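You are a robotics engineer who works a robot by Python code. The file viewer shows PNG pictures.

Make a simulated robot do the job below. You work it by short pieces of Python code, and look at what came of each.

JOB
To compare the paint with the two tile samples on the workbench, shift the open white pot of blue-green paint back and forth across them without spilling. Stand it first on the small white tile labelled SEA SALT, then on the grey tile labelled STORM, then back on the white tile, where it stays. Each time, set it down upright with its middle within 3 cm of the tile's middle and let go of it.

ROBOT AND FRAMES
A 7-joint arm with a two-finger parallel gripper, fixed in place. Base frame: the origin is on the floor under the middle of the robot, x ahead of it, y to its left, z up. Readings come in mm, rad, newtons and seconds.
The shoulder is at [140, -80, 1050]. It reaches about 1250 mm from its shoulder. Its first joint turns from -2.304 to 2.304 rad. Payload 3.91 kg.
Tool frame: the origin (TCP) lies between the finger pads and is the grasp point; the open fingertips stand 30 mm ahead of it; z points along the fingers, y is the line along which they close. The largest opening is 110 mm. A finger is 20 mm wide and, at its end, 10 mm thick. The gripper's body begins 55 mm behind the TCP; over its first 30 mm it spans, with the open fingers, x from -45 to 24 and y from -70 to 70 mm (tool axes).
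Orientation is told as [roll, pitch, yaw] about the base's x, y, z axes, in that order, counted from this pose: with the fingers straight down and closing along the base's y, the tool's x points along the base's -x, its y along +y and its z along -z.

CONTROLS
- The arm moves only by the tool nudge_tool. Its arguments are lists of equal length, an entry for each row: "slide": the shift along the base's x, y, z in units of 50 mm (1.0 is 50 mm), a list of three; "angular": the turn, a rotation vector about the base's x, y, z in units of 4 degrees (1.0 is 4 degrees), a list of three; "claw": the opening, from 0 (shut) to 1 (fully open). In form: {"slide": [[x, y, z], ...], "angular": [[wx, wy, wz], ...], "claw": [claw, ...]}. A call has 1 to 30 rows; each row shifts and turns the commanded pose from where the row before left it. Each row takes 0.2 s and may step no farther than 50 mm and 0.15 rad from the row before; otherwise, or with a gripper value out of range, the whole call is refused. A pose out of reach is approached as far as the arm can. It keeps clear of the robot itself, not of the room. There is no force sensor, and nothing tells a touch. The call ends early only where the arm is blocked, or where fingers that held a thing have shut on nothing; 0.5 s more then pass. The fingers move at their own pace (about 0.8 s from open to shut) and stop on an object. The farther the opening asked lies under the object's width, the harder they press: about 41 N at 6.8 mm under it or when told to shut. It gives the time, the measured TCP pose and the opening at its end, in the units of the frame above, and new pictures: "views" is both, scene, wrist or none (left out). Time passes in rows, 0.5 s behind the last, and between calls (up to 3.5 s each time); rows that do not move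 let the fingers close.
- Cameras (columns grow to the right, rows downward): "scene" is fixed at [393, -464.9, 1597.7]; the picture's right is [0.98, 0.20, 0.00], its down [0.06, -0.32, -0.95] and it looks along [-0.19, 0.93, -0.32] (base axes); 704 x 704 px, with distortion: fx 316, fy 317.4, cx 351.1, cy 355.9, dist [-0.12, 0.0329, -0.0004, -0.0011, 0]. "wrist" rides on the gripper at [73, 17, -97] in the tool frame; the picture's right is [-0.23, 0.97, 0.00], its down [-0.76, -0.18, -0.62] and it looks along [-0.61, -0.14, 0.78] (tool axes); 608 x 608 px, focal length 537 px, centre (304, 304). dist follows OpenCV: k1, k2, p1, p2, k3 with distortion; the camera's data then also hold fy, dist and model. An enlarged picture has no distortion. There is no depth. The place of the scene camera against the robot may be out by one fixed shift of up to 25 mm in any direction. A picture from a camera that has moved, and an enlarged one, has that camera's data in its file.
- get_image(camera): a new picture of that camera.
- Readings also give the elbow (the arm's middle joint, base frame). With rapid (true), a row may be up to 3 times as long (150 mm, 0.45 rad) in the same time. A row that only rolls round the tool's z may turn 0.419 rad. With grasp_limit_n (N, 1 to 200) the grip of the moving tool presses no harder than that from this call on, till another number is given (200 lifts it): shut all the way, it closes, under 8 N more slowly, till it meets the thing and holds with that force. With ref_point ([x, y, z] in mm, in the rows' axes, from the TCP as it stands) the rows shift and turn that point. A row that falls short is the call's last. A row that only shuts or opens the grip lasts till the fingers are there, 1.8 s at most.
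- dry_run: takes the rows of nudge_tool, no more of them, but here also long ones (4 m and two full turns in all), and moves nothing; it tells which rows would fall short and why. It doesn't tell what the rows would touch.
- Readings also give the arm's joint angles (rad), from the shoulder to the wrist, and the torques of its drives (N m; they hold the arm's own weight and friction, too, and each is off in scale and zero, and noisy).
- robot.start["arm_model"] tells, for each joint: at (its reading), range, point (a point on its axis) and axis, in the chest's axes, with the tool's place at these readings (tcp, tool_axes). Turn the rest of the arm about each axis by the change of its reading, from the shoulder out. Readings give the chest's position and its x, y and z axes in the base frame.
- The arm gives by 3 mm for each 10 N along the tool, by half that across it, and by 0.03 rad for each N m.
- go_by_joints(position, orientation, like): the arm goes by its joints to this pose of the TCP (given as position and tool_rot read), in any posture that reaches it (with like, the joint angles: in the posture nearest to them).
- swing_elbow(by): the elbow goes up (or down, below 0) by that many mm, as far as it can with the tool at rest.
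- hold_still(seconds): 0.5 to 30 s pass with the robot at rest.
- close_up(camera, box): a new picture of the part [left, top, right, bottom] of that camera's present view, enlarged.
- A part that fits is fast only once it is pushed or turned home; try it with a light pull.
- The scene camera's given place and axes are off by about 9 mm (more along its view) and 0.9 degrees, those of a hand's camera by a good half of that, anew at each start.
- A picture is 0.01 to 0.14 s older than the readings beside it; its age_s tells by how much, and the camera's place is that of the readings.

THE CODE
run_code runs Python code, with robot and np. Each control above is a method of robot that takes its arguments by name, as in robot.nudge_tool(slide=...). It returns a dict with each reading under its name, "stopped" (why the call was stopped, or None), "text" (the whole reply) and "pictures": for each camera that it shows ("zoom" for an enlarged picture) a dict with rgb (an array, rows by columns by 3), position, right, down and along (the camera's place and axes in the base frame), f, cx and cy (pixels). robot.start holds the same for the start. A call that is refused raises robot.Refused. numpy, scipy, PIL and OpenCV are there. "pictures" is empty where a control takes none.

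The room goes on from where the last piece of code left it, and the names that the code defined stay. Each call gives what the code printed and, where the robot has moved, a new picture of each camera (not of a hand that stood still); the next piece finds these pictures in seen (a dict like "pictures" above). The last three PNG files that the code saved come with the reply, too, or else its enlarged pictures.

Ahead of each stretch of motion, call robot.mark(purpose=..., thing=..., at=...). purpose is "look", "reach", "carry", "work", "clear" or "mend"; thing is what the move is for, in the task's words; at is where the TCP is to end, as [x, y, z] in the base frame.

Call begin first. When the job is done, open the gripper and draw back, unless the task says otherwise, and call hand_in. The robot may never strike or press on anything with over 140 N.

Request:
begin()

```text
The code runs in /workdir/runs/start0.
time: 0.0
position: [588.2, 379.6, 1161.5]
tool_rot: [0.002, 0.0, 0.0]
grip_width: 110.3
joint angles: [-0.796, 0.257, 0.003, 1.803, -0.002, 1.082, 0.801]
joint torques: [-0.6, -32.41, -1.18, -15.15, 0.0, 0.13, 0.12]
elbow: [268.7, 50.6, 1560.2]
chest position: [139.7, 0.1, 1048.8]
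chest axes: [[1.0, 0.0, 0.0], [0.0, 1.0, 0.0], [0.0, 0.0, 1.0]]
at 0 s; pictures: scene, wrist
```

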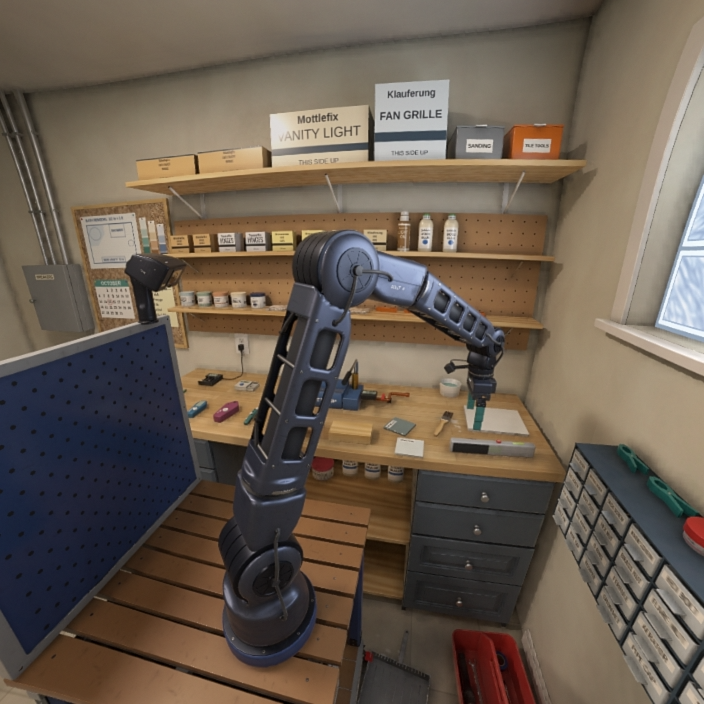

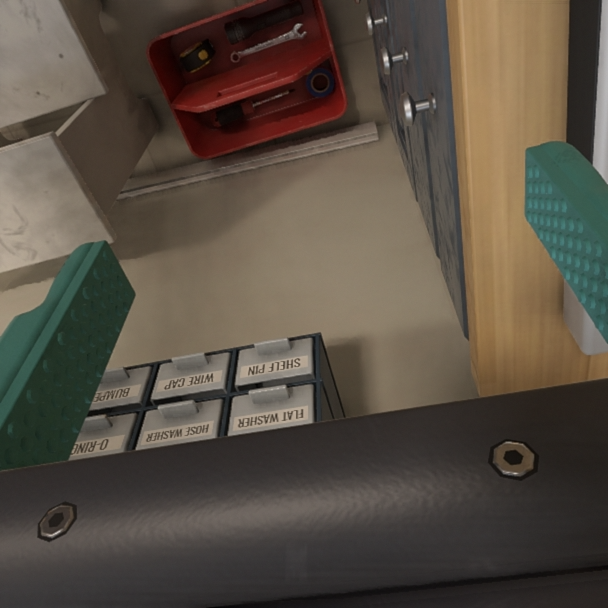

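```python
print(robot.start.keys())
print(robot.start['arm_model'])
for k,v in robot.start['pictures'].items():
    print(k,{a:b for a,b in v.items() if a!='rgb'})
z1=robot.close_up(camera='scene',box=[370,340,550,520])
z2=robot.close_up(camera='scene',box=[410,350,490,430])
z3=robot.close_up(camera='scene',box=[365,395,445,475])
for z in (z1,z2,z3):
    print(z['text']); print({a:b for a,b in z['pictures']['zoom'].items() if a!='rgb'})
```

```text
dict_keys(['stopped', 'text', 'time', 'position', 'tool_rot', 'grip_width', 'joint angles', 'joint torques', 'elbow', 'chest position', 'chest axes', 'pictures', 'arm_model'])
{'at': [-0.79639, 0.25744, 0.00367, 1.80293, -0.00122, 1.08141, 0.80041], 'range': [[-2.25147, 2.25147], [-1.46608, 2.05949], [-2.56563, 2.56563], [0.03491, 2.56563], [-2.86234, 2.86234], [-2.00713, 2.00713], [-3.00197, 3.00197]], 'point': [[0.0, -80.0, -169.8], [-0.1, -80.0, 0.2], [28.8, -50.5, 157.1], [126.2, 49.3, 511.8], [239.0, 165.5, 476.1], [447.6, 380.5, 316.5], [447.6, 380.5, 246.5]], 'axis': [[0.0, 0.0, -1.0], [-0.7148, 0.6993, 0.0], [0.1779, 0.1819, 0.9671], [-0.7174, 0.6967, 0.0009], [0.6146, 0.6334, -0.4701], [-0.7177, 0.6963, -0.0001], [0.0001, -0.0001, -1.0]], 'slides': [False, False, False, False, False, False, False], 'tcp': [447.6, 380.5, 111.5], 'tool_axes': [[-1.0, -0.0001, -0.0001], [-0.0001, 1.0, -0.0001], [0.0001, -0.0001, -1.0]]}
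scene {'position': array([ 393. , -464.9, 1597.7]), 'right': array([0.9806, 0.196 , 0.    ]), 'down': array([ 0.0635, -0.3177, -0.9461]), 'along': array([-0.1854,  0.9277, -0.324 ]), 'f': 316.0, 'cx': 351.1, 'cy': 355.9, 'fy': 317.4, 'dist': array([-0.12  ,  0.0329, -0.0004, -0.0011,  0.    ]), 'model': 'radial', 'age_s': 0.072}
wrist {'position': array([ 515.2,  398.8, 1257.6]), 'right': array([2.253e-01, 9.743e-01, 2.000e-04]), 'down': array([ 0.7615, -0.1763,  0.6237]), 'along': array([ 0.6076, -0.1404, -0.7817]), 'f': 537.1, 'cx': 304.0, 'cy': 304.0, 'age_s': 0.092}
3.58 times; it has an f, cx and cy of its own
{'position': array([ 393. , -464.9, 1597.7]), 'right': array([0.9806, 0.196 , 0.    ]), 'down': array([ 0.0635, -0.3177, -0.9461]), 'along': array([-0.1854,  0.9277, -0.324 ]), 'f': 1131.9, 'cx': -67.7, 'cy': 64.9, 'age_s': 0.072}
8.36 times; it has an f, cx and cy of its own
{'position': array([ 393. , -464.9, 1597.7]), 'right': array([0.9806, 0.196 , 0.    ]), 'down': array([ 0.0635, -0.3177, -0.9461]), 'along': array([-0.1854,  0.9277, -0.324 ]), 'f': 2642.9, 'cx': -495.1, 'cy': 58.6, 'age_s': 0.072}
8.48 times; it has an f, cx and cy of its own
{'position': array([ 393. , -464.9, 1597.7]), 'right': array([0.9806, 0.196 , 0.    ]), 'down': array([ 0.0635, -0.3177, -0.9461]), 'along': array([-0.1854,  0.9277, -0.324 ]), 'f': 2680.6, 'cx': -117.3, 'cy': -331.2, 'age_s': 0.072}
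at 0 s; pictures: 002_zoom.png, 003_zoom.png, 004_zoom.png
```

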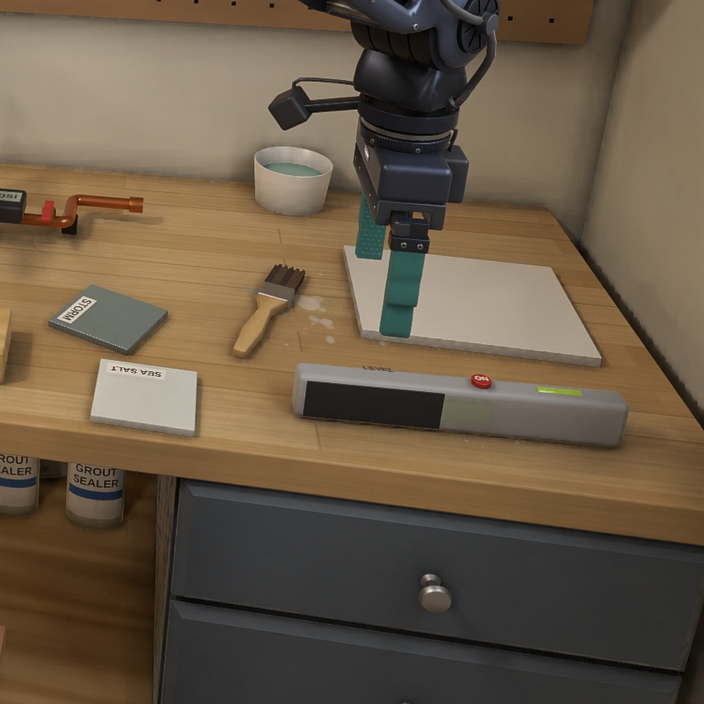

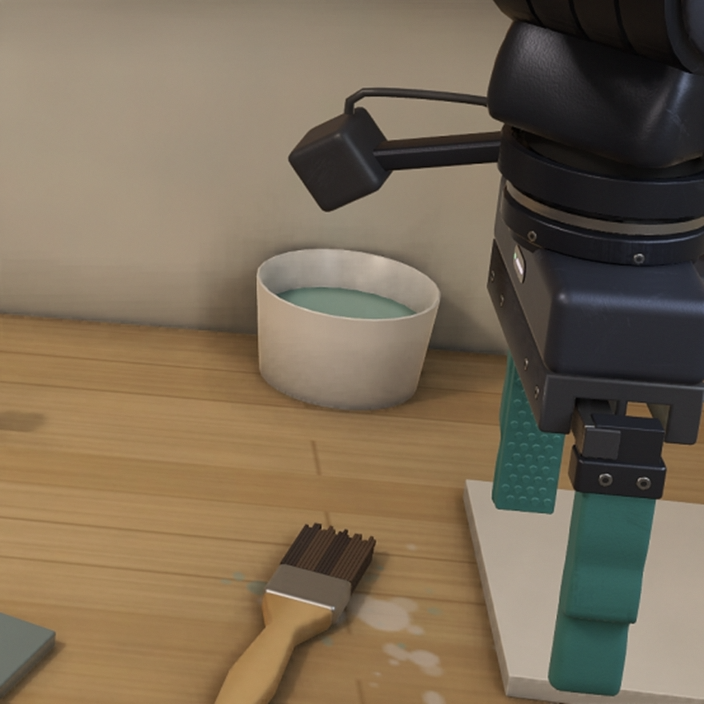

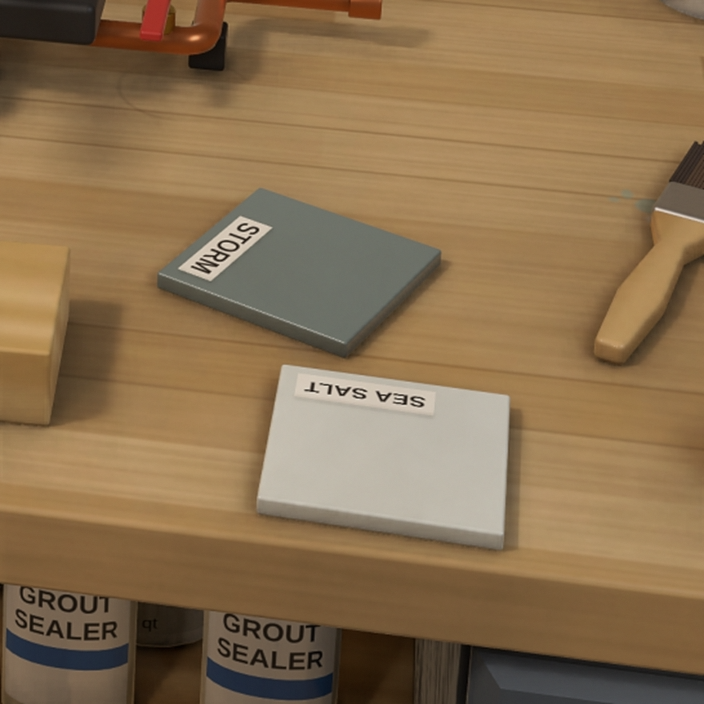

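```python
import cv2
from PIL import Image
from scipy.spatial.transform import Rotation as Rot
def ray(p,u,v):
    if 'dist' in p and p.get('dist') is not None:
        K=np.array([[p['f'],0,p['cx']],[0,p.get('fy',p['f']),p['cy']],[0,0,1.]])
        x,y=cv2.undistortPoints(np.array([[[u,v]]],float),K,np.array(p['dist']))[0,0]
    else:
        x=(u-p['cx'])/p['f']; y=(v-p['cy'])/p['f']
    d=p['along']+x*p['right']+y*p['down']
    return np.array(p['position'],float),d/np.linalg.norm(d)
def onz(p,u,v,z):
    o,d=ray(p,u,v); return o+d*(z-o[2])/d[2]
def proj(p,P):
    q=np.atleast_2d(P)-p['position']; zz=q@p['along']
    return np.stack([p['cx']+p['f']*(q@p['right'])/zz,p['cy']+p['f']*(q@p['down'])/zz],-1)
def tri(rs):
    A=np.zeros((3,3));b=np.zeros(3)
    for o,d in rs:
        M=np.eye(3)-np.outer(d,d);A+=M;b+=M@o
    P=np.linalg.solve(A,b)
    return P,[float(np.linalg.norm(np.cross(P-o,d))) for o,d in rs]
np.set_printoptions(precision=3,suppress=True)
Z1,Z2,Z3=[z['pictures']['zoom'] for z in (z1,z2,z3)]
W0=robot.start['pictures']['wrist'];S0=robot.start['pictures']['scene']
print('knob',tri([ray(Z1,435,597),ray(W0,407,109)]))
w1=robot.close_up(camera='wrist',box=[340,0,608,268])['pictures']['zoom']
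w2=robot.close_up(camera='wrist',box=[408,220,608,420])['pictures']['zoom']
s4=robot.close_up(camera='scene',box=[440,420,580,560])['pictures']['zoom']
```

```text
knob (array([689.914, 450.57 , 784.752]), [0.8129136537772088, 0.8129136537771959])
at 0 s; pictures: 005_zoom.png, 006_zoom.png, 007_zoom.png
```

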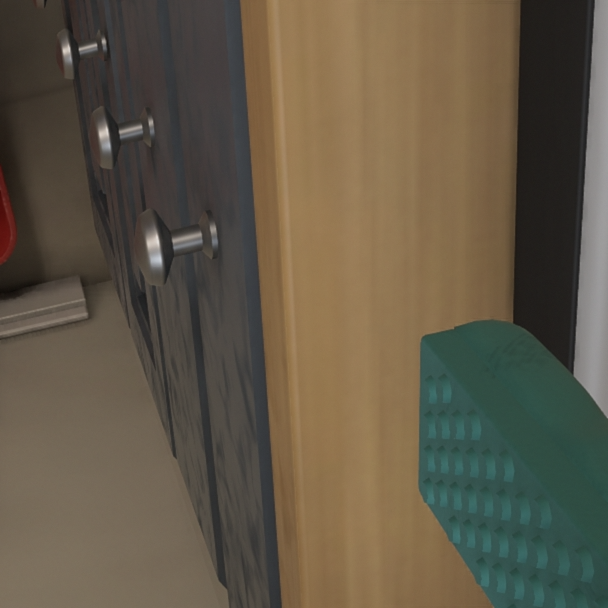

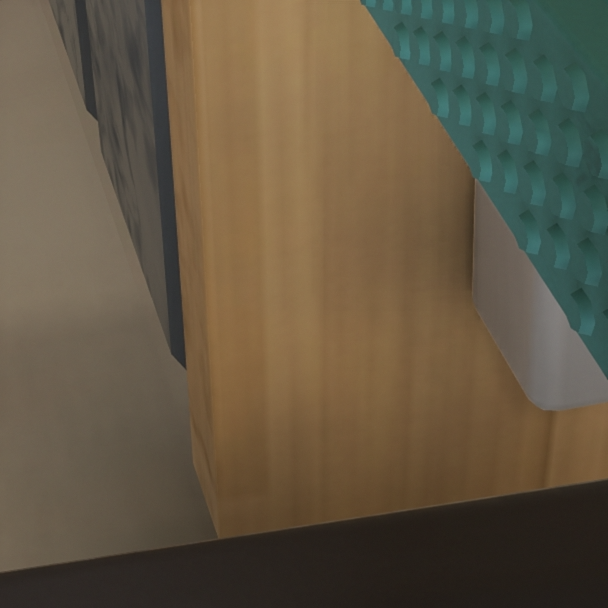

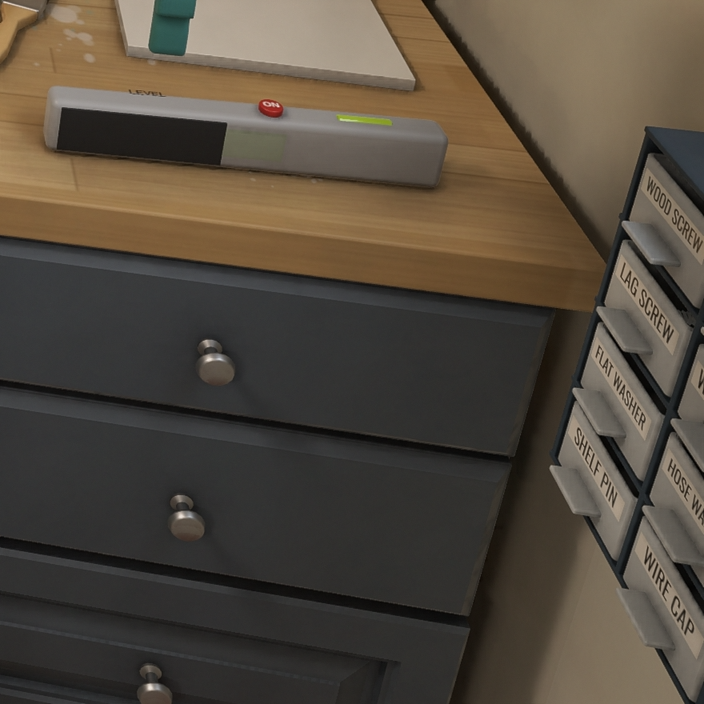

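```python
print('knob1',tri([ray(s4,216,370),ray(w1,146,248)]))
print('knob2',tri([ray(s4,186,526),ray(w1,99,138)]))
print('level btm',tri([ray(s4,436,188),ray(w2,474,303)]))
print('level top',tri([ray(s4,444,135),ray(w2,538,406)]))
print('bench corner bottom',tri([ray(s4,594,311),ray(w2,195,466)]))
for zb in (880,900,920):
    print(zb)
    print(' edge wrist',onz(w1,270,10,zb),onz(w2,218,530,zb),' scene',onz(s4,5,199,zb),onz(s4,590,269,zb))
    ws=[onz(Z3,u,v,zb+8) for u,v in [(283,365),(510,395),(503,536),(257,500)]]
    gs=[onz(Z3,u,v,zb+8) for u,v in [(260,188),(441,251),(347,344),(158,275)]]
    for t in (ws,gs):
        t=np.array(t);print(' tile',t.mean(0),np.linalg.norm(t-np.roll(t,1,0),axis=1))
    print(' pot bottom L,R,front',onz(Z2,260,368,zb),onz(Z2,417,388,zb),onz(Z2,345,408,zb))
print(proj(Z1,np.array([[588.2,379.6-60,1131.5],[588.2,379.6+55,1131.5]])))
```

```text
knob1 (array([689.973, 448.37 , 784.132]), [0.7338963341498319, 0.7338963341497754])
knob2 (array([689.937, 448.835, 623.251]), [1.7931538964976277, 1.793153896497435])
level btm (array([859.03 , 550.558, 901.671]), [0.46987031687535036, 0.4698703168752905])
level top (array([854.528, 549.308, 950.275]), [1.0994485563486187, 1.0994485563487837])
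bench corner bottom (array([950.27 , 478.147, 862.082]), [1.9567860003499353, 1.9567860003496846])
880
 edge wrist [598.055 478.749 880.   ] [966.818 481.786 880.   ]  scene [525.629 498.035 880.   ] [952.036 500.721 880.   ]
 tile [413.939 570.005 888.   ] [104.774 103.01  105.247 103.085]
 tile [368.606 716.229 888.   ] [104.406 103.049 102.501 102.742]
 pot bottom L,R,front [ 561.712 1097.594  880.   ] [ 654.364 1087.285  880.   ] [ 608.271 1050.163  880.   ]
900
 edge wrist [593.666 474.514 900.   ] [942.897 477.391 900.   ]  scene [521.933 471.201 900.   ] [936.457 473.813 900.   ]
 tile [413.349 540.841 908.   ] [101.821 100.107 102.281 100.18 ]
 tile [369.293 682.943 908.   ] [101.463 100.145  99.612  99.846]
 pot bottom L,R,front [ 557.01  1054.053  900.   ] [ 647.08  1044.031  900.   ] [ 602.272 1007.943  900.   ]
920
 edge wrist [589.278 470.28  920.   ] [918.977 472.995 920.   ]  scene [518.238 444.367 920.   ] [920.879 446.904 920.   ]
 tile [412.759 511.676 928.   ] [98.868 97.204 99.315 97.275]
 tile [369.98  649.658 928.   ] [98.521 97.241 96.724 96.951]
 pot bottom L,R,front [ 552.309 1010.511  920.   ] [ 639.797 1000.776  920.   ] [596.273 965.723 920.   ]
[[395.967 339.24 ]
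 [370.734 264.847]]
at 0 s; pictures: none, as the robot has not moved
```

```python
p5=robot.close_up(camera='scene',box=[432,370,468,406])['pictures']['zoom']
p6=robot.close_up(camera='scene',box=[330,270,570,510])['pictures']['zoom']
print({a:b for a,b in p5.items() if a!='rgb'})
```

```text
{'position': array([ 393. , -464.9, 1597.7]), 'right': array([0.981, 0.196, 0.   ]), 'down': array([ 0.064, -0.318, -0.946]), 'along': array([-0.185,  0.928, -0.324]), 'f': 4435.2, 'cx': -1058.7, 'cy': -104.4, 'age_s': 0.072}
at 0 s; pictures: 008_zoom.png, 009_zoom.png
```

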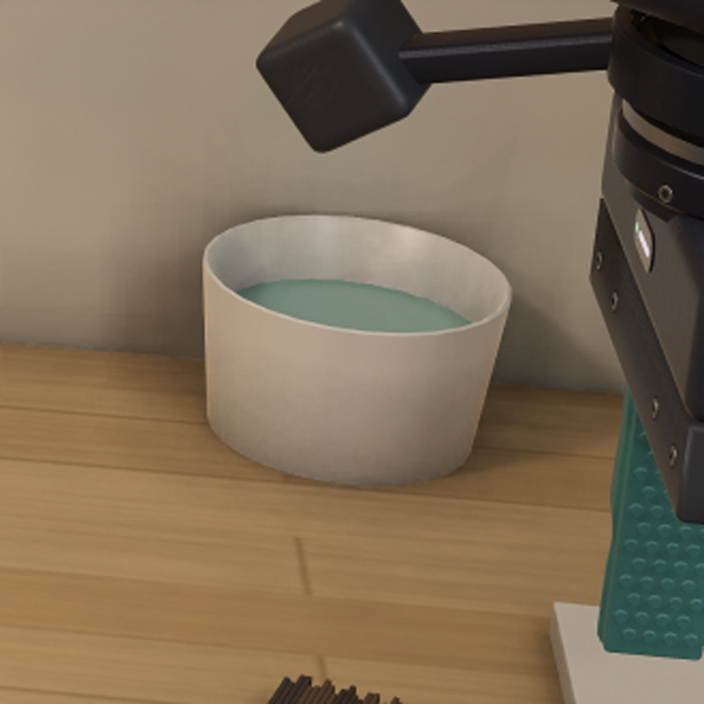

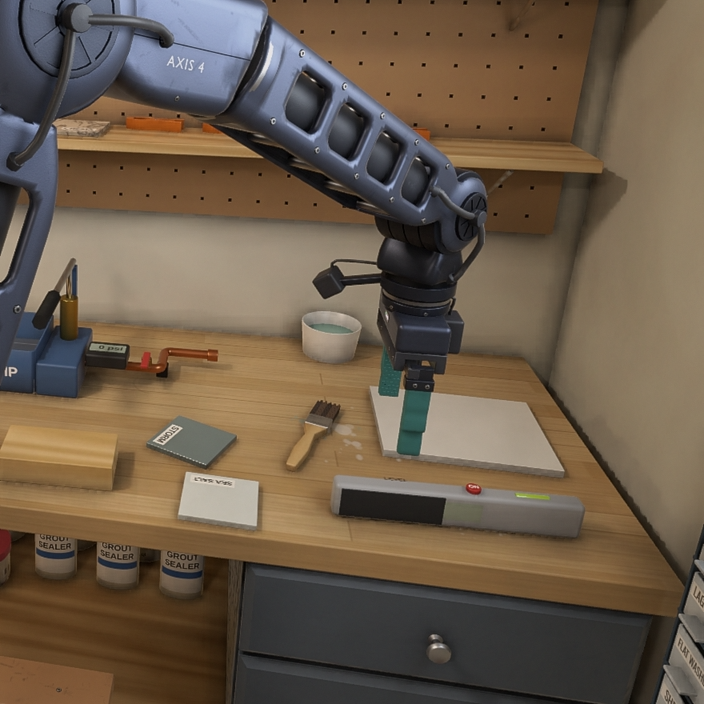

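```python
from scipy.optimize import least_squares
th=np.linspace(0,2*np.pi,721)
def circ(x,y,z,r): return np.stack([x+r*np.cos(th),y+r*np.sin(th),z+0*th],-1)
def dist_curve(p,C,pts):
    c=proj(p,C); out=[]
    cc=c.astype(np.float32).reshape(-1,1,2)
    for q in pts: out.append(cv2.pointPolygonTest(cc,(float(q[0]),float(q[1])),True))
    return np.array(out)
rim=[(203,258),(215,236),(250,220),(310,214),(380,220),(440,235),(490,261),(512,293),(500,317),(460,332),(400,336),(340,331),(280,317),(230,294)]
bot=[(212,430),(235,452),(280,473),(330,484),(380,487),(430,481),(460,467)]
liq=[(240,290),(280,281),(330,279),(380,285),(430,299),(468,320)]
def res(x):
    return np.r_[dist_curve(p5,circ(x[0],x[1],900+x[2],x[3]),rim),dist_curve(p5,circ(x[0],x[1],900,x[4]),bot)]
r=least_squares(res,[602,1050,60,52,45],diff_step=1e-4);print(r.x,np.abs(r.fun).max());pot=r.x
r2=least_squares(lambda h:dist_curve(p5,circ(pot[0],pot[1],900+h[0],pot[4]+(pot[3]-pot[4])*h[0]/pot[2]-1.5),liq),[40],diff_step=1e-3);print(r2.x,r2.fun)
im=p5['rgb'].copy()
for C in (circ(pot[0],pot[1],900+pot[2],pot[3]),circ(pot[0],pot[1],900,pot[4])):
    cv2.polylines(im,[proj(p5,C).round().astype(np.int32)],True,(255,0,0),1)
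Image.fromarray(im).save('fit.png')
print('back edge',onz(p5,20,345,900),onz(p5,600,392,900))
print('brush',onz(Z1,240,355,905),onz(Z1,288,266,905))
print('board',[onz(Z1,u,v,910) for u,v in [(344,246),(552,267),(600,358),(362,332)]])
print('level',onz(Z1,296,415,900),onz(Z1,298,366,950))
print('pipe end',onz(Z1,143,205,950),onz(Z1,69,235,900))
print('block',onz(p6,112,490,900),onz(p6,118,433,945))
```

```text
[ 601.772 1049.504   61.571   52.894   45.009] 1.726059767800454
[38.073] [ 1.031  0.548 -0.599 -0.964 -0.84   0.951]
back edge [ 491.921 1102.406  900.   ] [ 698.828 1101.988  900.   ]
brush [512.157 635.09  905.   ] [581.678 848.243 905.   ]
board [array([655.464, 906.759, 910.   ]), array([899.161, 899.94 , 910.   ]), array([887.927, 696.663, 910.   ]), array([646.647, 700.172, 910.   ])]
level [561.957 544.838 900.   ] [559.865 555.03  950.   ]
pipe end [400.335 893.135 950.   ] [307.048 887.503 900.   ]
block [267.307 541.33  900.   ] [264.629 616.923 945.   ]
at 0 s; pictures: fit.png
```

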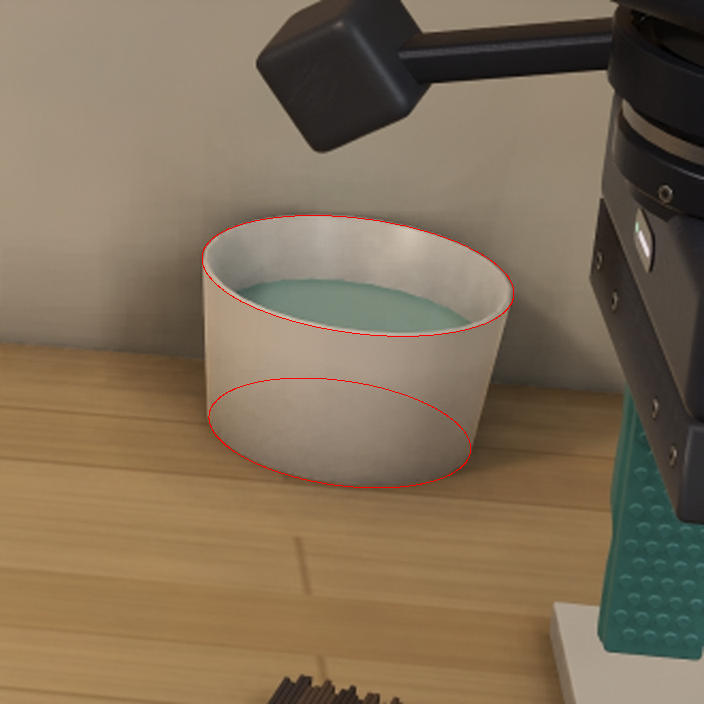

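```python
R0=np.diag([-1.,1,-1])
def Rread(r): return Rot.from_euler('xyz',r['tool_rot']).as_matrix()@R0
def Rtool(psi,phi):
    a,b=np.radians([psi,phi])
    z=np.array([np.cos(b)*np.cos(a),np.cos(b)*np.sin(a),-np.sin(b)])
    x=np.array([np.sin(b)*np.cos(a),np.sin(b)*np.sin(a),np.cos(b)])
    return np.stack([x,np.cross(z,x),z],1)
def rows_from(Ps,Rs,claw):
    sl=[((Ps[i+1]-Ps[i])/50).tolist() for i in range(len(Ps)-1)]
    an=[(np.degrees(Rot.from_matrix(Rs[i+1]@Rs[i].T).as_rotvec())/4).tolist() for i in range(len(Ps)-1)]
    return dict(slide=sl,angular=an,claw=[claw]*len(sl))
def ease(n):
    t=np.linspace(0,1,n+1); return (1-np.cos(np.pi*t))/2
def seg(P0,Ra,P1,Rb,n,s=None):
    s=ease(n) if s is None else s
    rv=Rot.from_matrix(Rb@Ra.T).as_rotvec()
    return [np.array(P0,float)+(np.array(P1,float)-P0)*k for k in s],[Rot.from_rotvec(rv*k).as_matrix()@Ra for k in s]
am=robot.start['arm_model'];chest=np.array(robot.start['chest position'])
def fk(q):
    R=np.eye(3);t=np.zeros(3);pts=[];axs=[]
    for i in range(7):
        p=np.array(am['point'][i]);a=np.array(am['axis'][i]);a=a/np.linalg.norm(a)
        pts.append(R@p+t+chest);axs.append(R@a)
        Ri=Rot.from_rotvec(a*(q[i]-am['at'][i])).as_matrix()
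        t=R@(p-Ri@p)+t;R=R@Ri
    return R@np.array(am['tcp'])+t+chest,R@np.array(am['tool_axes']).T,pts,axs
def ik(q,P,R):
    q=np.array(q,float)
    for _ in range(60):
        p,r,pts,axs=fk(q)
        e=np.r_[(P-p)/1000,Rot.from_matrix(R@r.T).as_rotvec()*.3]
        if np.linalg.norm(e)<1e-5:break
        J=np.stack([np.r_[np.cross(a,p-o)/1000,a*.3] for a,o in zip(axs,pts)],1)
        q+=J.T@np.linalg.solve(J@J.T+1e-5*np.eye(6),e)*.7
    return q,np.linalg.norm(e)
Pc=np.array(robot.start['position']);Rc=R0.copy()
Rg=Rtool(82,20)
pre=np.array([578,882,1020.])
way=[(pre,Rg,24),(np.array([590,960,945.]),Rg,4),(np.array([600,1038,937.]),Rg,4),(np.array([590,1000,990.]),Rg,3),(np.array([413,530,990.]),Rtool(90,20),8),(np.array([413,530,945.]),Rtool(90,20),2),(np.array([369,672,945.]),Rtool(90,20),3)]
q=np.array(robot.start['joint angles']);P,R=Pc,Rc
for Pn,Rn,n in way:
    Ps,Rs=seg(P,R,Pn,Rn,n)
    for i,(a,b) in enumerate(zip(Ps[1:],Rs[1:])):
        q,e=ik(q,a,b)
        if i%3==2 or i==n-1: print(a.round(),q,round(e,4),fk(q)[2][3].round())
    P,R=Pn,Rn
Ps,Rs=seg(Pc,Rc,pre,Rg,24)
rw=rows_from(Ps,Rs,1.0);print(np.linalg.norm(rw['angular'],axis=1).max()*np.radians(4),np.linalg.norm(rw['slide'],axis=1).max())
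print(robot.dry_run(**rw)['text'])
d=robot.dry_run(**rows_from([Pc]+[w[0] for w in way],[Rc]+[w[1] for w in way],1.0));print(d)
```

```text
[ 588.  399. 1156.] [-0.794  0.281  0.01   1.779  0.056  1.076  0.833] 0.0 [ 275.   58. 1556.]
[ 587.  453. 1141.] [-0.791  0.349  0.032  1.722  0.214  1.038  0.93 ] 0.0 [ 298.   82. 1542.]
[ 585.  535. 1118.] [-0.785  0.445  0.074  1.655  0.448  0.937  1.061] 0.0 [ 330.  115. 1518.]
[ 583.  631. 1091.] [-0.777  0.556  0.15   1.595  0.73   0.754  1.171] 0.0 [ 365.  151. 1485.]
[ 581.  727. 1064.] [-0.755  0.683  0.283  1.53   1.046  0.51   1.182] 0.0 [ 404.  186. 1442.]
[ 579.  808. 1041.] [-0.675  0.844  0.542  1.446  1.438  0.232  0.941] 0.0 [ 460.  206. 1380.]
[ 578.  863. 1025.] [-0.784  0.911  0.47   1.362  2.191  0.239  0.403] 0.0 [ 445.  253. 1349.]
[ 578.  882. 1020.] [-0.863  0.923  0.372  1.325  2.357  0.283  0.365] 0.0 [ 424.  277. 1342.]
[588. 949. 956.] [-0.898  1.119  0.427  1.079  2.261  0.21   0.39 ] 0.0 [ 439.  326. 1249.]
[590. 960. 945.] [-0.899  1.158  0.454  1.028  2.224  0.188  0.401] 0.0 [ 443.  333. 1229.]
[ 599. 1027.  938.] [-0.836  1.498  1.207  0.655  1.807 -0.191  0.105] 0.0 [ 471.  349. 1073.]
[ 600. 1038.  937.] [-0.874  1.545  1.32   0.558  1.858 -0.24  -0.063] 0.0 [ 454.  363. 1052.]
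[ 590. 1000.  990.] [-0.793  1.323  0.975  0.846  1.694 -0.115  0.489] 0.0 [ 485.  324. 1158.]
[535. 855. 990.] [-1.012  0.863  0.139  1.465  2.389  0.46   0.462] 0.0 [ 368.  296. 1367.]
[439. 599. 990.] [-0.965  0.536  0.07   2.163  2.473  0.832  0.256] 0.0 [ 316.  180. 1491.]
[413. 530. 990.] [-0.939  0.466  0.058  2.319  2.452  0.918  0.217] 0.0 [ 305.  150. 1512.]
[413. 530. 945.] [-0.947  0.557  0.05   2.317  2.489  0.988  0.15 ] 0.0 [ 327.  184. 1484.]
[369. 672. 945.] [-1.096  0.65   0.103  2.078  2.661  0.818  0.141] 0.0 [ 301.  245. 1453.]
0.13097401979411838 0.6814067952954496
every row is in reach
{'stopped': None, 'text': 'every row is in reach', 'every row is in reach': '', 'pictures': {}}
at 0 s; pictures: scene, wrist
```

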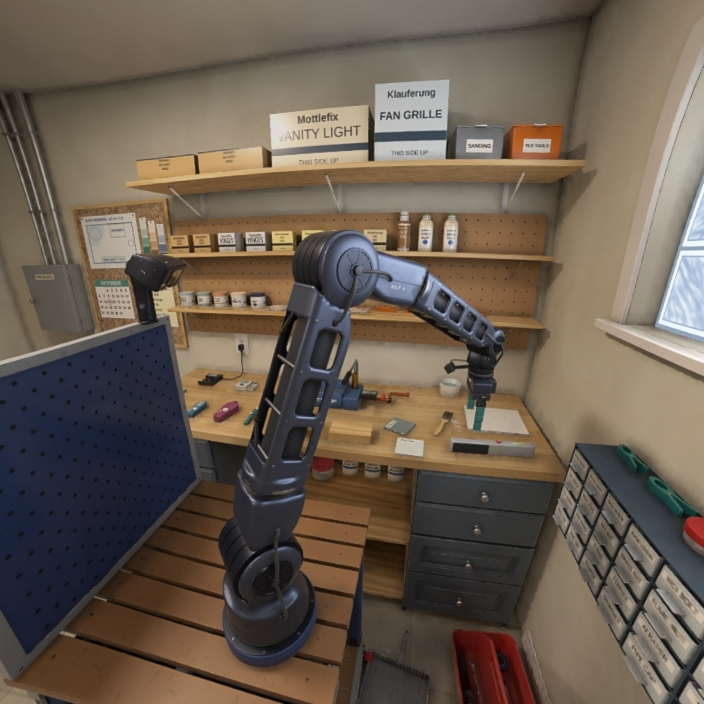

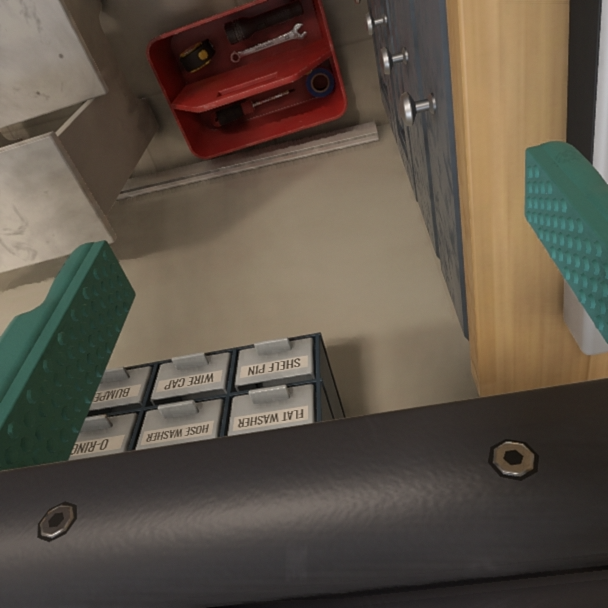

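```python
Rg=Rtool(85,22)
pre=np.array([586,885,1020.])
Ps,Rs=seg(Pc,Rc,pre,Rg,24)
rw=rows_from(Ps,Rs,1.0)
d1=robot.dry_run(**rw)['text'];print(d1)
d2=robot.dry_run(**rows_from([Pc,pre,np.array([594,960,945.]),np.array([601,1042,937.]),np.array([413,530,990.]),np.array([369,672,945.])],[Rc]+[Rg]*5,1.0))['text'];print(d2)
if 'every row' in d1 and 'every row' in d2:
    robot.mark(purpose='reach',thing='open white pot of blue-green paint',at=[601,1035,937])
    r=robot.nudge_tool(**rw,views='both');print(r['text'])
    rA=r;WA=r['pictures']['wrist']
```

```text
every row is in reach
every row is in reach
time: 5.4
position: [585.5, 884.2, 1019.6]
tool_rot: [0.003, 1.188, -1.654]
grip_width: 110.3
joint angles: [-0.782, 0.967, 0.508, 1.279, 2.049, 0.202, 0.548]
joint torques: [-0.7, -56.2, 5.99, -14.82, 0.2, 1.05, -0.08]
elbow: [457.5, 264.0, 1327.1]
joints allow a turn about the tool's z of: [3.491, -5.061]
chest position: [139.7, 0.2, 1048.8]
chest axes: [[1.0, 0.0, -0.0001], [0.0, 1.0, 0.0], [0.0001, 0.0, 1.0]]
at 5 s; pictures: scene, wrist
```

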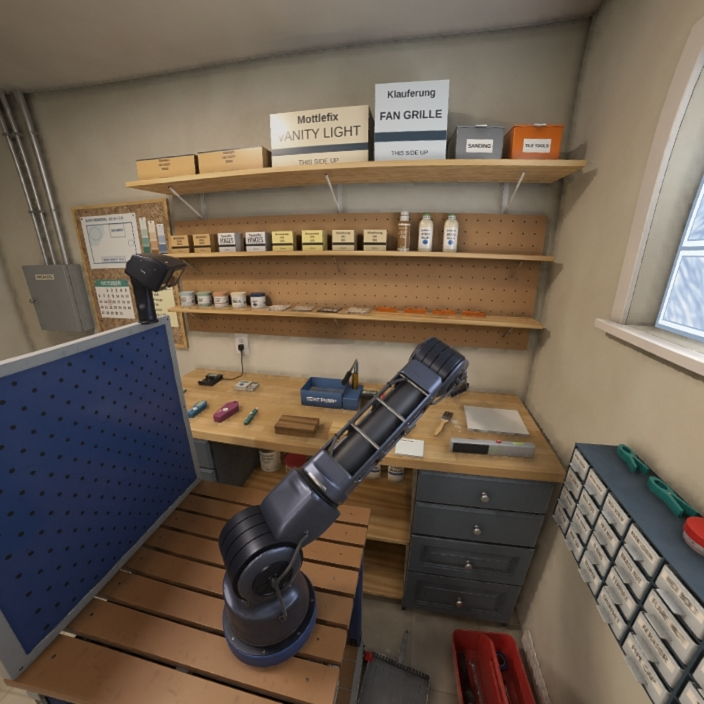

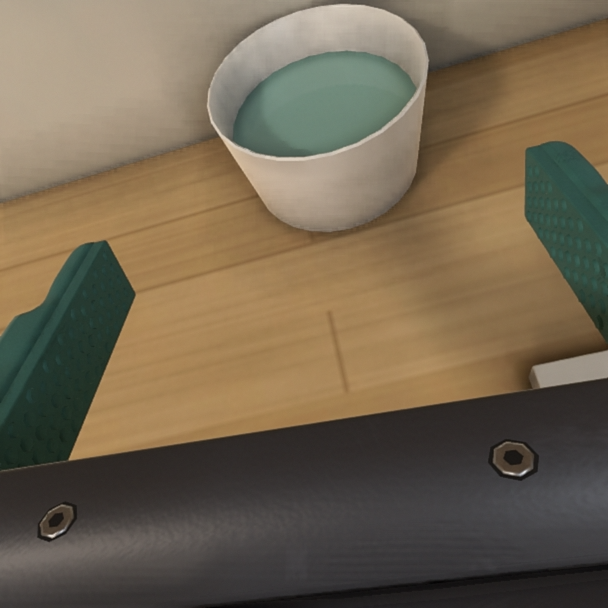

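```python
a1=robot.close_up(camera='wrist',box=[195,0,445,250])['pictures']['zoom']
a2=robot.close_up(camera='wrist',box=[0,225,250,475])['pictures']['zoom']
a3=robot.close_up(camera='wrist',box=[338,130,608,400])['pictures']['zoom']
print({a:b for a,b in a1.items() if a!='rgb'})
```

```text
{'position': array([ 596.8,  822.5, 1122.7]), 'right': array([ 0.963, -0.169, -0.211]), 'down': array([-0.251, -0.845, -0.472]), 'along': array([-0.098,  0.508, -0.856]), 'f': 1306.2, 'cx': 265.1, 'cy': 739.3, 'age_s': 0.075}
at 5 s; pictures: 017_zoom.png, 018_zoom.png, 019_zoom.png
```

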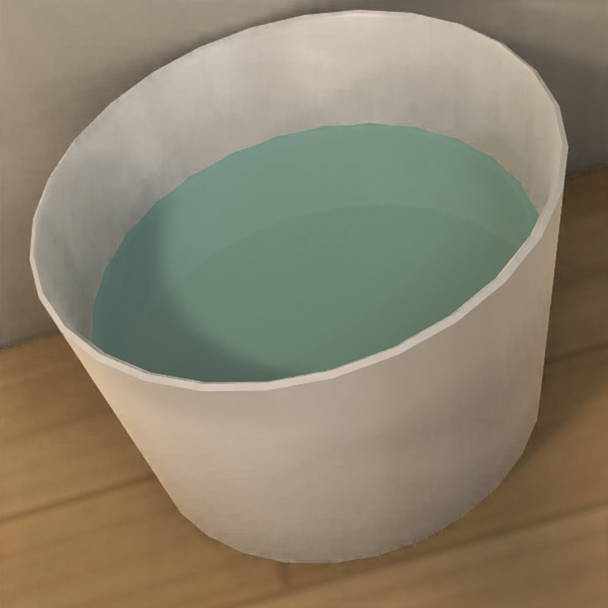

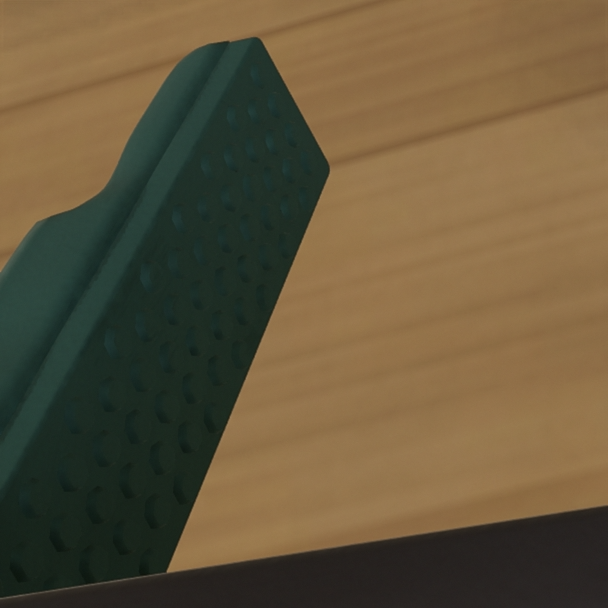

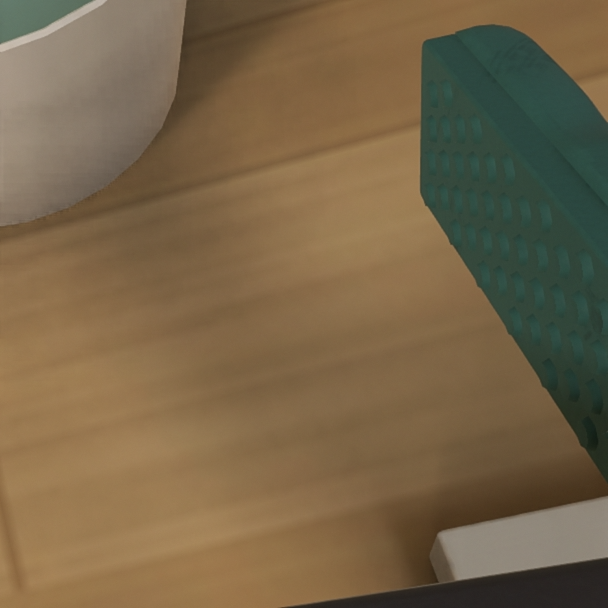

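```python
rimA=[(30,259),(35,215),(53,174),(80,135),(115,100),(155,71),(200,46),(250,28),(303,15),(358,10),(412,13),(462,25),(507,45),(540,73),(561,108),(568,148),(560,195),(541,240),(505,283),(456,322),(398,354),(335,377),(270,390),(205,391),(147,382),(98,362),(62,333),(39,298)]
botA=[(180,512),(207,537),(243,554),(287,562),(333,563),(380,556),(424,539),(465,516),(500,487),(524,455),(537,420)]
def fitpot(p,rim,bot,zb=900,x0=[602,1030,60,52,45]):
    f=lambda x:np.r_[dist_curve(p,circ(x[0],x[1],zb+x[2],x[3]),rim),dist_curve(p,circ(x[0],x[1],zb,x[4]),bot)]
    r=least_squares(f,x0,diff_step=1e-4);return r.x,np.abs(r.fun).max()
for zb in (895,900,905): print(zb,fitpot(a1,rimA,botA,zb))
RA=Rread(rA);PA=np.array(rA['position']);print(RA,Rg)
for sy,p in ((-1,a2),(1,a3)):
    print(proj(p,np.array([PA+RA@np.array([sx*10,sy*55.15,30]) for sx in (1,-1)])))
print('board corner',onz(a3,438,532,910),onz(a3,430,556,900), tri([ray(a3,438,532),ray(Z2,466,480)]))
print('seam',tri([ray(WA,330,311),ray(Z2,313,440)]),tri([ray(WA,346,391),ray(Z2,319,474)]))
print('wall',onz(WA,5,203,900),onz(WA,600,20,900))
```

```text
895 (array([ 603.295, 1041.141,   60.867,   52.834,   46.269]), np.float64(2.46860198930616))
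900 (array([ 603.152, 1036.342,   59.529,   51.675,   45.255]), np.float64(2.4686796011309062))
905 (array([ 603.009, 1031.537,   58.195,   50.513,   44.236]), np.float64(2.468754722416649))
[[ 0.031  0.996  0.08 ]
 [ 0.372 -0.086  0.924]
 [ 0.928  0.001 -0.374]] [[ 0.033  0.996  0.081]
 [ 0.373 -0.087  0.924]
 [ 0.927  0.    -0.375]]
[[242.131  38.924]
 [318.121 176.401]]
[[405.262  50.162]
 [402.884 208.591]]
board corner [656.804 894.362 910.   ] [656.62  893.688 900.   ] (array([653.293, 891.361, 918.802]), [0.9917915837714941, 0.9917915837715354])
seam (array([580.568, 943.482, 908.208]), [2.771904907240917, 2.771904907240984]) (array([580.089, 904.265, 907.26 ]), [2.2759408651625734, 2.2759408651625517])
wall [ 395.55  1083.069  900.   ] [ 771.032 1088.122  900.   ]
at 5 s; pictures: none, as the robot has not moved
```

```python
def adj(p,d):
    M=np.stack([p['right'],p['down'],p['along']],1)
    M2=M@Rot.from_rotvec(np.radians(d[3:6])).as_matrix()
    q=dict(p);q['position']=p['position']+M@d[:3];q['right'],q['down'],q['along']=M2.T
    return q
def ang_circ(p,c,r,pts):
    # signed distance (mrad) of pixel rays from a horizontal circle
    out=[]
    for u,v in pts:
        g=lambda u,v:np.linalg.norm(onz(p,u,v,c[2])[:2]-c[:2])-r
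        g0=g(u,v);gr=np.hypot(g(u+.5,v)-g0,g(u,v+.5)-g0)*2
        out.append(g0/gr/p['f']*1000)
    return np.array(out)
def pe(p,P,uv): return ((proj(p,P)-np.array(uv))/p['f']*1000).ravel()
def le(p,P,D,uvs):
    n=np.cross(P-p['position'],D);n/=np.linalg.norm(n)
    return np.array([ray(p,u,v)[1]@n*1000 for u,v in uvs])
P00=np.array(robot.start['position'])
extra=[]
def resid(x):
    dw,ds=x[:6],x[6:12];zb=x[12];px,py,h,r1,r0=x[13:18]
    k1=x[18:21];k2=np.r_[x[18:20],x[21]];s1=np.r_[x[22:24],zb];s2=np.r_[x[24:26],zb];bc=x[26:29];yw,yf,yaw=x[29:32];hw,tz=x[32:34]
    W=lambda p:adj(p,dw);S=lambda p:adj(p,ds)
    T=lambda v:PA+RA@np.array(v)
    o=[dw[:3]/3,dw[3:]/.35,ds[:3]/9,ds[3:]/.6,[(hw-10)/.5,(tz-30)/.7,yaw/1.0,(bc[2]-zb-10)/3]]
    o+=[pe(W(a2),T([hw,-55.1,tz]),(260,36))/1.5,pe(W(a2),T([-hw,-55.1,tz]),(331,170))/1.5,pe(W(a3),T([hw,55.1,tz]),(422,40))/1.5,pe(W(a3),T([-hw,55.1,tz]),(421,198))/1.5]
    o+=[le(W(a2),T([-hw,-55.1,0]),RA[:,2],[(167,571)])/2,le(W(a3),T([-hw,55.1,0]),RA[:,2],[(606,478)])/2]
    o+=[pe(S(Z2),P00+[0,55,-tz],(523,512))/1.5,pe(S(Z2),P00+[0,-63,-tz],(585,694))/2]
    o+=[pe(S(s4),k1,(216,370))/2,pe(W(w1),k1,(146,248))/4,pe(S(s4),k2,(186,526))/2,pe(W(w1),k2,(99,138))/4]
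    o+=[pe(W(WA),s1,(330,311))/3,pe(S(Z2),s1,(313,440))/.7,pe(W(WA),s2,(346,391))/3,pe(S(Z2),s2,(319,474))/.7,pe(W(a3),bc,(438,532))/3,pe(S(Z2),bc,(466,480))/.7]
    D=np.array([np.cos(np.radians(yaw)),np.sin(np.radians(yaw)),0])
    o+=[le(W(WA),np.array([600,yw,zb]),D,[(5,203),(600,20)])/4,le(S(p5),np.array([600,yw,zb]),D,[(20,345),(600,392)])/1]
    o+=[le(W(w1),np.array([600,yf,zb]),D,[(270,10)])/4,le(W(w2),np.array([600,yf,zb]),D,[(218,530)])/4,le(S(s4),np.array([600,yf,zb]),D,[(5,199),(590,269)])/2]
    o+=[ang_circ(W(a1),np.array([px,py,zb+h]),r1,rimA[::2])/2,ang_circ(W(a1),np.array([px,py,zb]),r0,botA)/2]
    o+=[ang_circ(S(p5),np.array([px,py,zb+h]),r1,rim)/.7,ang_circ(S(p5),np.array([px,py,zb]),r0,bot)/.7]
    for f in extra: o+=f(x)
    return np.concatenate([np.ravel(a) for a in o])
x0=np.r_[np.zeros(12),900,603,1036,60,52,45,690,448,784,623,580,945,580,905,656,894,910,1088,474,0,10,30]
sol=least_squares(resid,x0);X=sol.x;sd=np.sqrt(np.diag(np.linalg.inv(sol.jac.T@sol.jac)))
def report():
    print('cost',sol.cost,len(sol.fun),np.abs(sol.fun).max())
    print('wrist',X[:6],sd[:6]);print('scene',X[6:12],sd[6:12]);print('zb,pot',X[12:18],sd[12:18]);print(X[26:])
    for nm,c in (('white',[(283,365),(510,395),(503,536),(257,500)]),('grey',[(260,188),(441,251),(347,344),(158,275)])):
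        t=np.array([onz(adj(Z3,X[6:12]),u,v,X[12]+8) for u,v in c]);print(nm,t.mean(0),np.linalg.norm(t-np.roll(t,1,0),axis=1))
report()
Zs=adj(Z3,X[6:12]);c=onz(Zs,503,549,X[12]);print('thick',[ (t,proj(Zs,c+[0,0,t])) for t in (6,8,10)])
c=onz(Zs,347,357,X[12]);print('thick',[ (t,proj(Zs,c+[0,0,t])) for t in (6,8,10)])
```

```text
cost 7.269787864552841 104 1.1423418833909238
wrist [-0.933  1.387  0.841  0.258 -0.355  0.204] [0.525 0.612 0.579 0.174 0.189 0.089]
scene [ 4.968  1.096  4.198 -0.285 -0.142 -0.126] [4.105 3.961 6.745 0.148 0.1   0.211]
zb,pot [ 898.014  600.982 1038.402   60.208   52.235   45.439] [1.77  0.446 2.015 0.705 0.443 0.694]
[ 654.01   894.682  909.673 1088.872  471.673    0.205    9.698   30.047]
white [415.855 534.955 906.014] [100.408  99.346 100.896  99.482]
grey [371.714 674.658 906.014] [100.103  98.993  98.335  98.76 ]
thick [(6, array([[504.209, 536.814]])), (8, array([[504.59, 532.69]])), (10, array([[504.972, 528.561]]))]
thick [(6, array([[347.838, 345.8  ]])), (8, array([[348.094, 342.01 ]])), (10, array([[348.351, 338.216]]))]
at 5 s; pictures: none, as the robot has not moved
```

```python
hd=np.array([np.cos(np.radians(85)),np.sin(np.radians(85)),0])
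potc=np.array([X[13],X[14],0])
mid=potc-72*hd+[0,0,952]
Ps,Rs=seg(PA,Rg,mid,Rg,7)
r=robot.nudge_tool(**rows_from(Ps,Rs,1.0),views='wrist');print(mid,r['text'])
rB=r;PB=np.array(r['position']);RB=Rread(r);WB=r['pictures']['wrist']
def overlay(p,cs,name):
    im=p['rgb'].copy();q=adj(p,X[:6])
    for C in cs: cv2.polylines(im,[(proj(q,C)*16).round().astype(np.int32)],True,(255,0,0),1,cv2.LINE_AA,4)
    Image.fromarray(im).save(name)
b1=robot.close_up(camera='wrist',box=[90,0,520,430])['pictures']['zoom']
Image.fromarray(b1['rgb']).save('b1.png')
overlay(b1,[circ(X[13],X[14],X[12]+X[15],X[16]),circ(X[13],X[14],X[12],X[17])],'ov.png')
```

```text
[594.707 966.676 952.   ] time: 7.3
position: [595.0, 967.6, 953.2]
tool_rot: [0.003, 1.188, -1.654]
grip_width: 110.3
joint angles: [-0.852, 1.203, 0.585, 0.956, 1.459, 0.117, 1.03]
joint torques: [-0.44, -60.95, 6.61, -14.03, 0.29, 0.65, -0.13]
elbow: [460.1, 330.3, 1208.3]
joints allow a turn about the tool's z of: [1.92, -6.283]
chest position: [139.7, 0.2, 1048.8]
chest axes: [[1.0, 0.0, -0.0001], [0.0, 1.0, -0.0001], [0.0001, 0.0001, 1.0]]
at 7 s; pictures: scene, wrist, b1.png, ov.png
```

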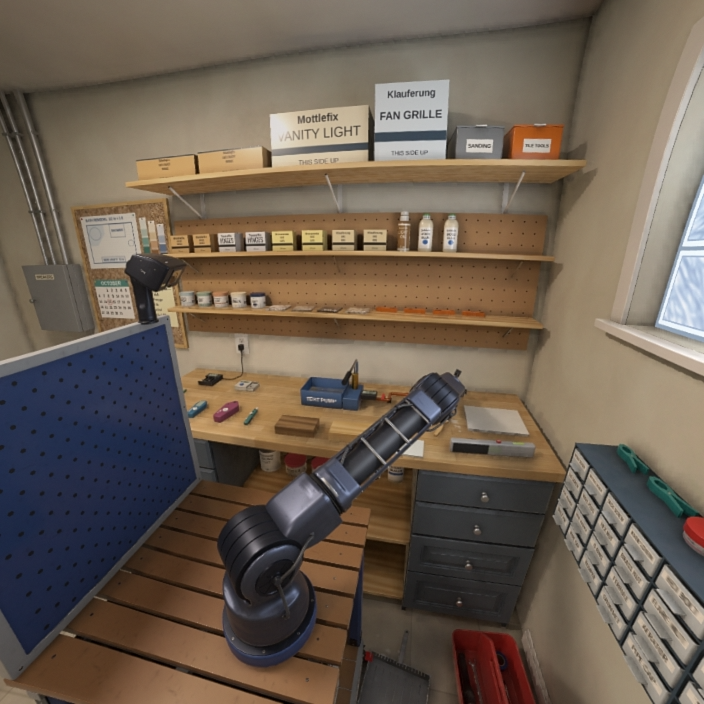

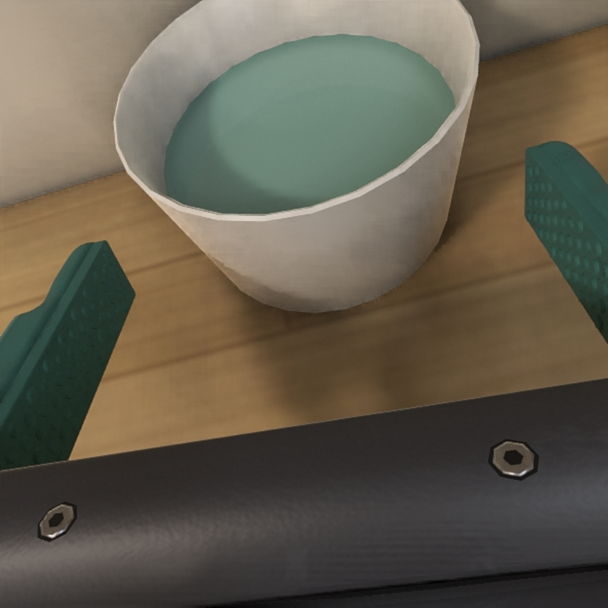

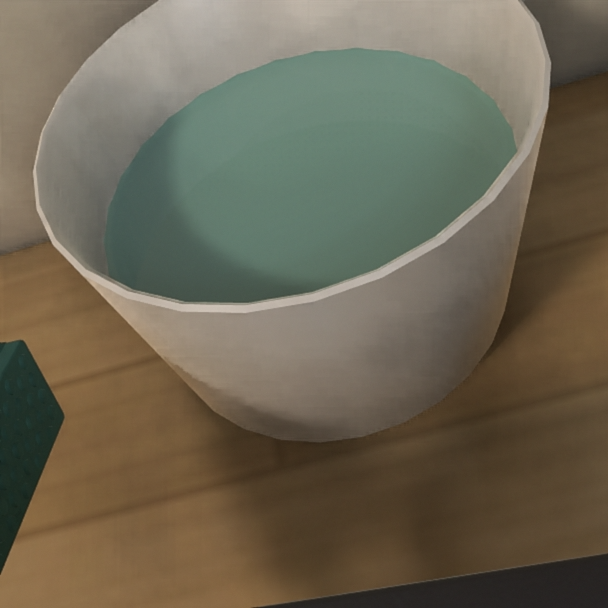

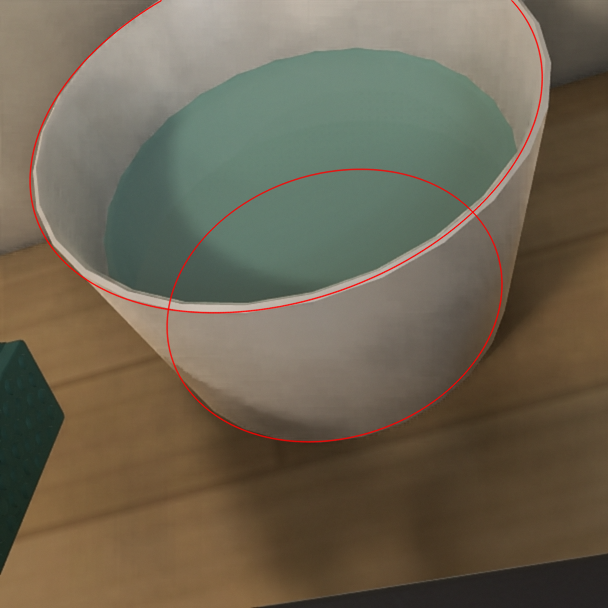

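```python
rimB=[(155,2),(110,37),(73,76),(46,123),(34,170),(36,210),(54,246),(88,280),(132,300),(184,312),(246,313),(314,302),(382,277),(444,242),(496,198),(531,148),(549,104),(551,62),(539,23)]
botB=[(215,412),(245,431),(281,440),(321,442),(363,434),(404,421),(442,400),(473,374),(494,346)]
def ex1(x):
    p=adj(b1,x[:6]);zb,px,py,h,r1,r0=x[12:18]
    return [ang_circ(p,np.array([px,py,zb+h]),r1,rimB)/2.5,ang_circ(p,np.array([px,py,zb]),r0,botB)/2.5]
extra=[ex1]
sol=least_squares(resid,X);X=sol.x;sd=np.sqrt(np.diag(np.linalg.inv(sol.jac.T@sol.jac)));report()
potc=np.array([X[13],X[14],0]);G=potc-12*hd+[0,0,X[12]+36];print(G)
Ps,Rs=seg(PB,Rg,G,Rg,7)
print(robot.dry_run(**rows_from(Ps,Rs,1.0))['text'])
q=np.array(rB['joint angles'])
for a,b in zip(Ps,Rs):
    q,e=ik(q,a,b);print(a,q,fk(q)[2][3].round())
```

```text
cost 21.766557425226647 132 2.041588351898855
wrist [-2.227  1.548  0.725  0.285  0.114  0.309] [0.267 0.471 0.573 0.076 0.091 0.084]
scene [ 6.77   3.173 11.818 -0.215 -0.068 -0.112] [3.762 3.628 5.672 0.125 0.095 0.201]
zb,pot [ 899.953  602.254 1036.311   59.531   51.939   45.268] [0.977 0.179 1.039 0.604 0.272 0.449]
[ 654.313  893.702  911.057 1086.055  473.077    0.315    9.695   29.944]
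white [417.449 535.108 907.953] [ 99.836  98.612 100.32   98.73 ]
grey [373.813 674.111 907.953] [99.547 98.329 97.781 98.078]
[ 601.208 1024.356  935.953]
every row is in reach
[595.  967.6 953.2] [-0.849  1.201  0.59   0.959  1.463  0.114  1.025] [ 463.  325. 1210.]
[595.307 970.41  952.346] [-0.863  1.202  0.563  0.945  1.447  0.125  1.063] [ 458.  329. 1209.]
[596.169 978.285 949.953] [-0.9    1.207  0.496  0.907  1.408  0.154  1.156] [ 446.  340. 1205.]
[597.413 989.663 946.495] [-0.948  1.222  0.41   0.846  1.361  0.19   1.275] [ 430.  355. 1195.]
[ 598.795 1002.293  942.658] [-0.996  1.248  0.322  0.773  1.313  0.227  1.4  ] [ 414.  369. 1181.]
[ 600.039 1013.672  939.2  ] [-1.035  1.278  0.244  0.698  1.272  0.26   1.512] [ 401.  382. 1164.]
[ 600.9   1021.546  936.807] [-1.06   1.304  0.188  0.639  1.242  0.283  1.594] [ 393.  389. 1149.]
[ 601.208 1024.356  935.953] [-1.069  1.315  0.168  0.616  1.231  0.292  1.624] [ 390.  392. 1143.]
at 7 s; pictures: scene, wrist
```

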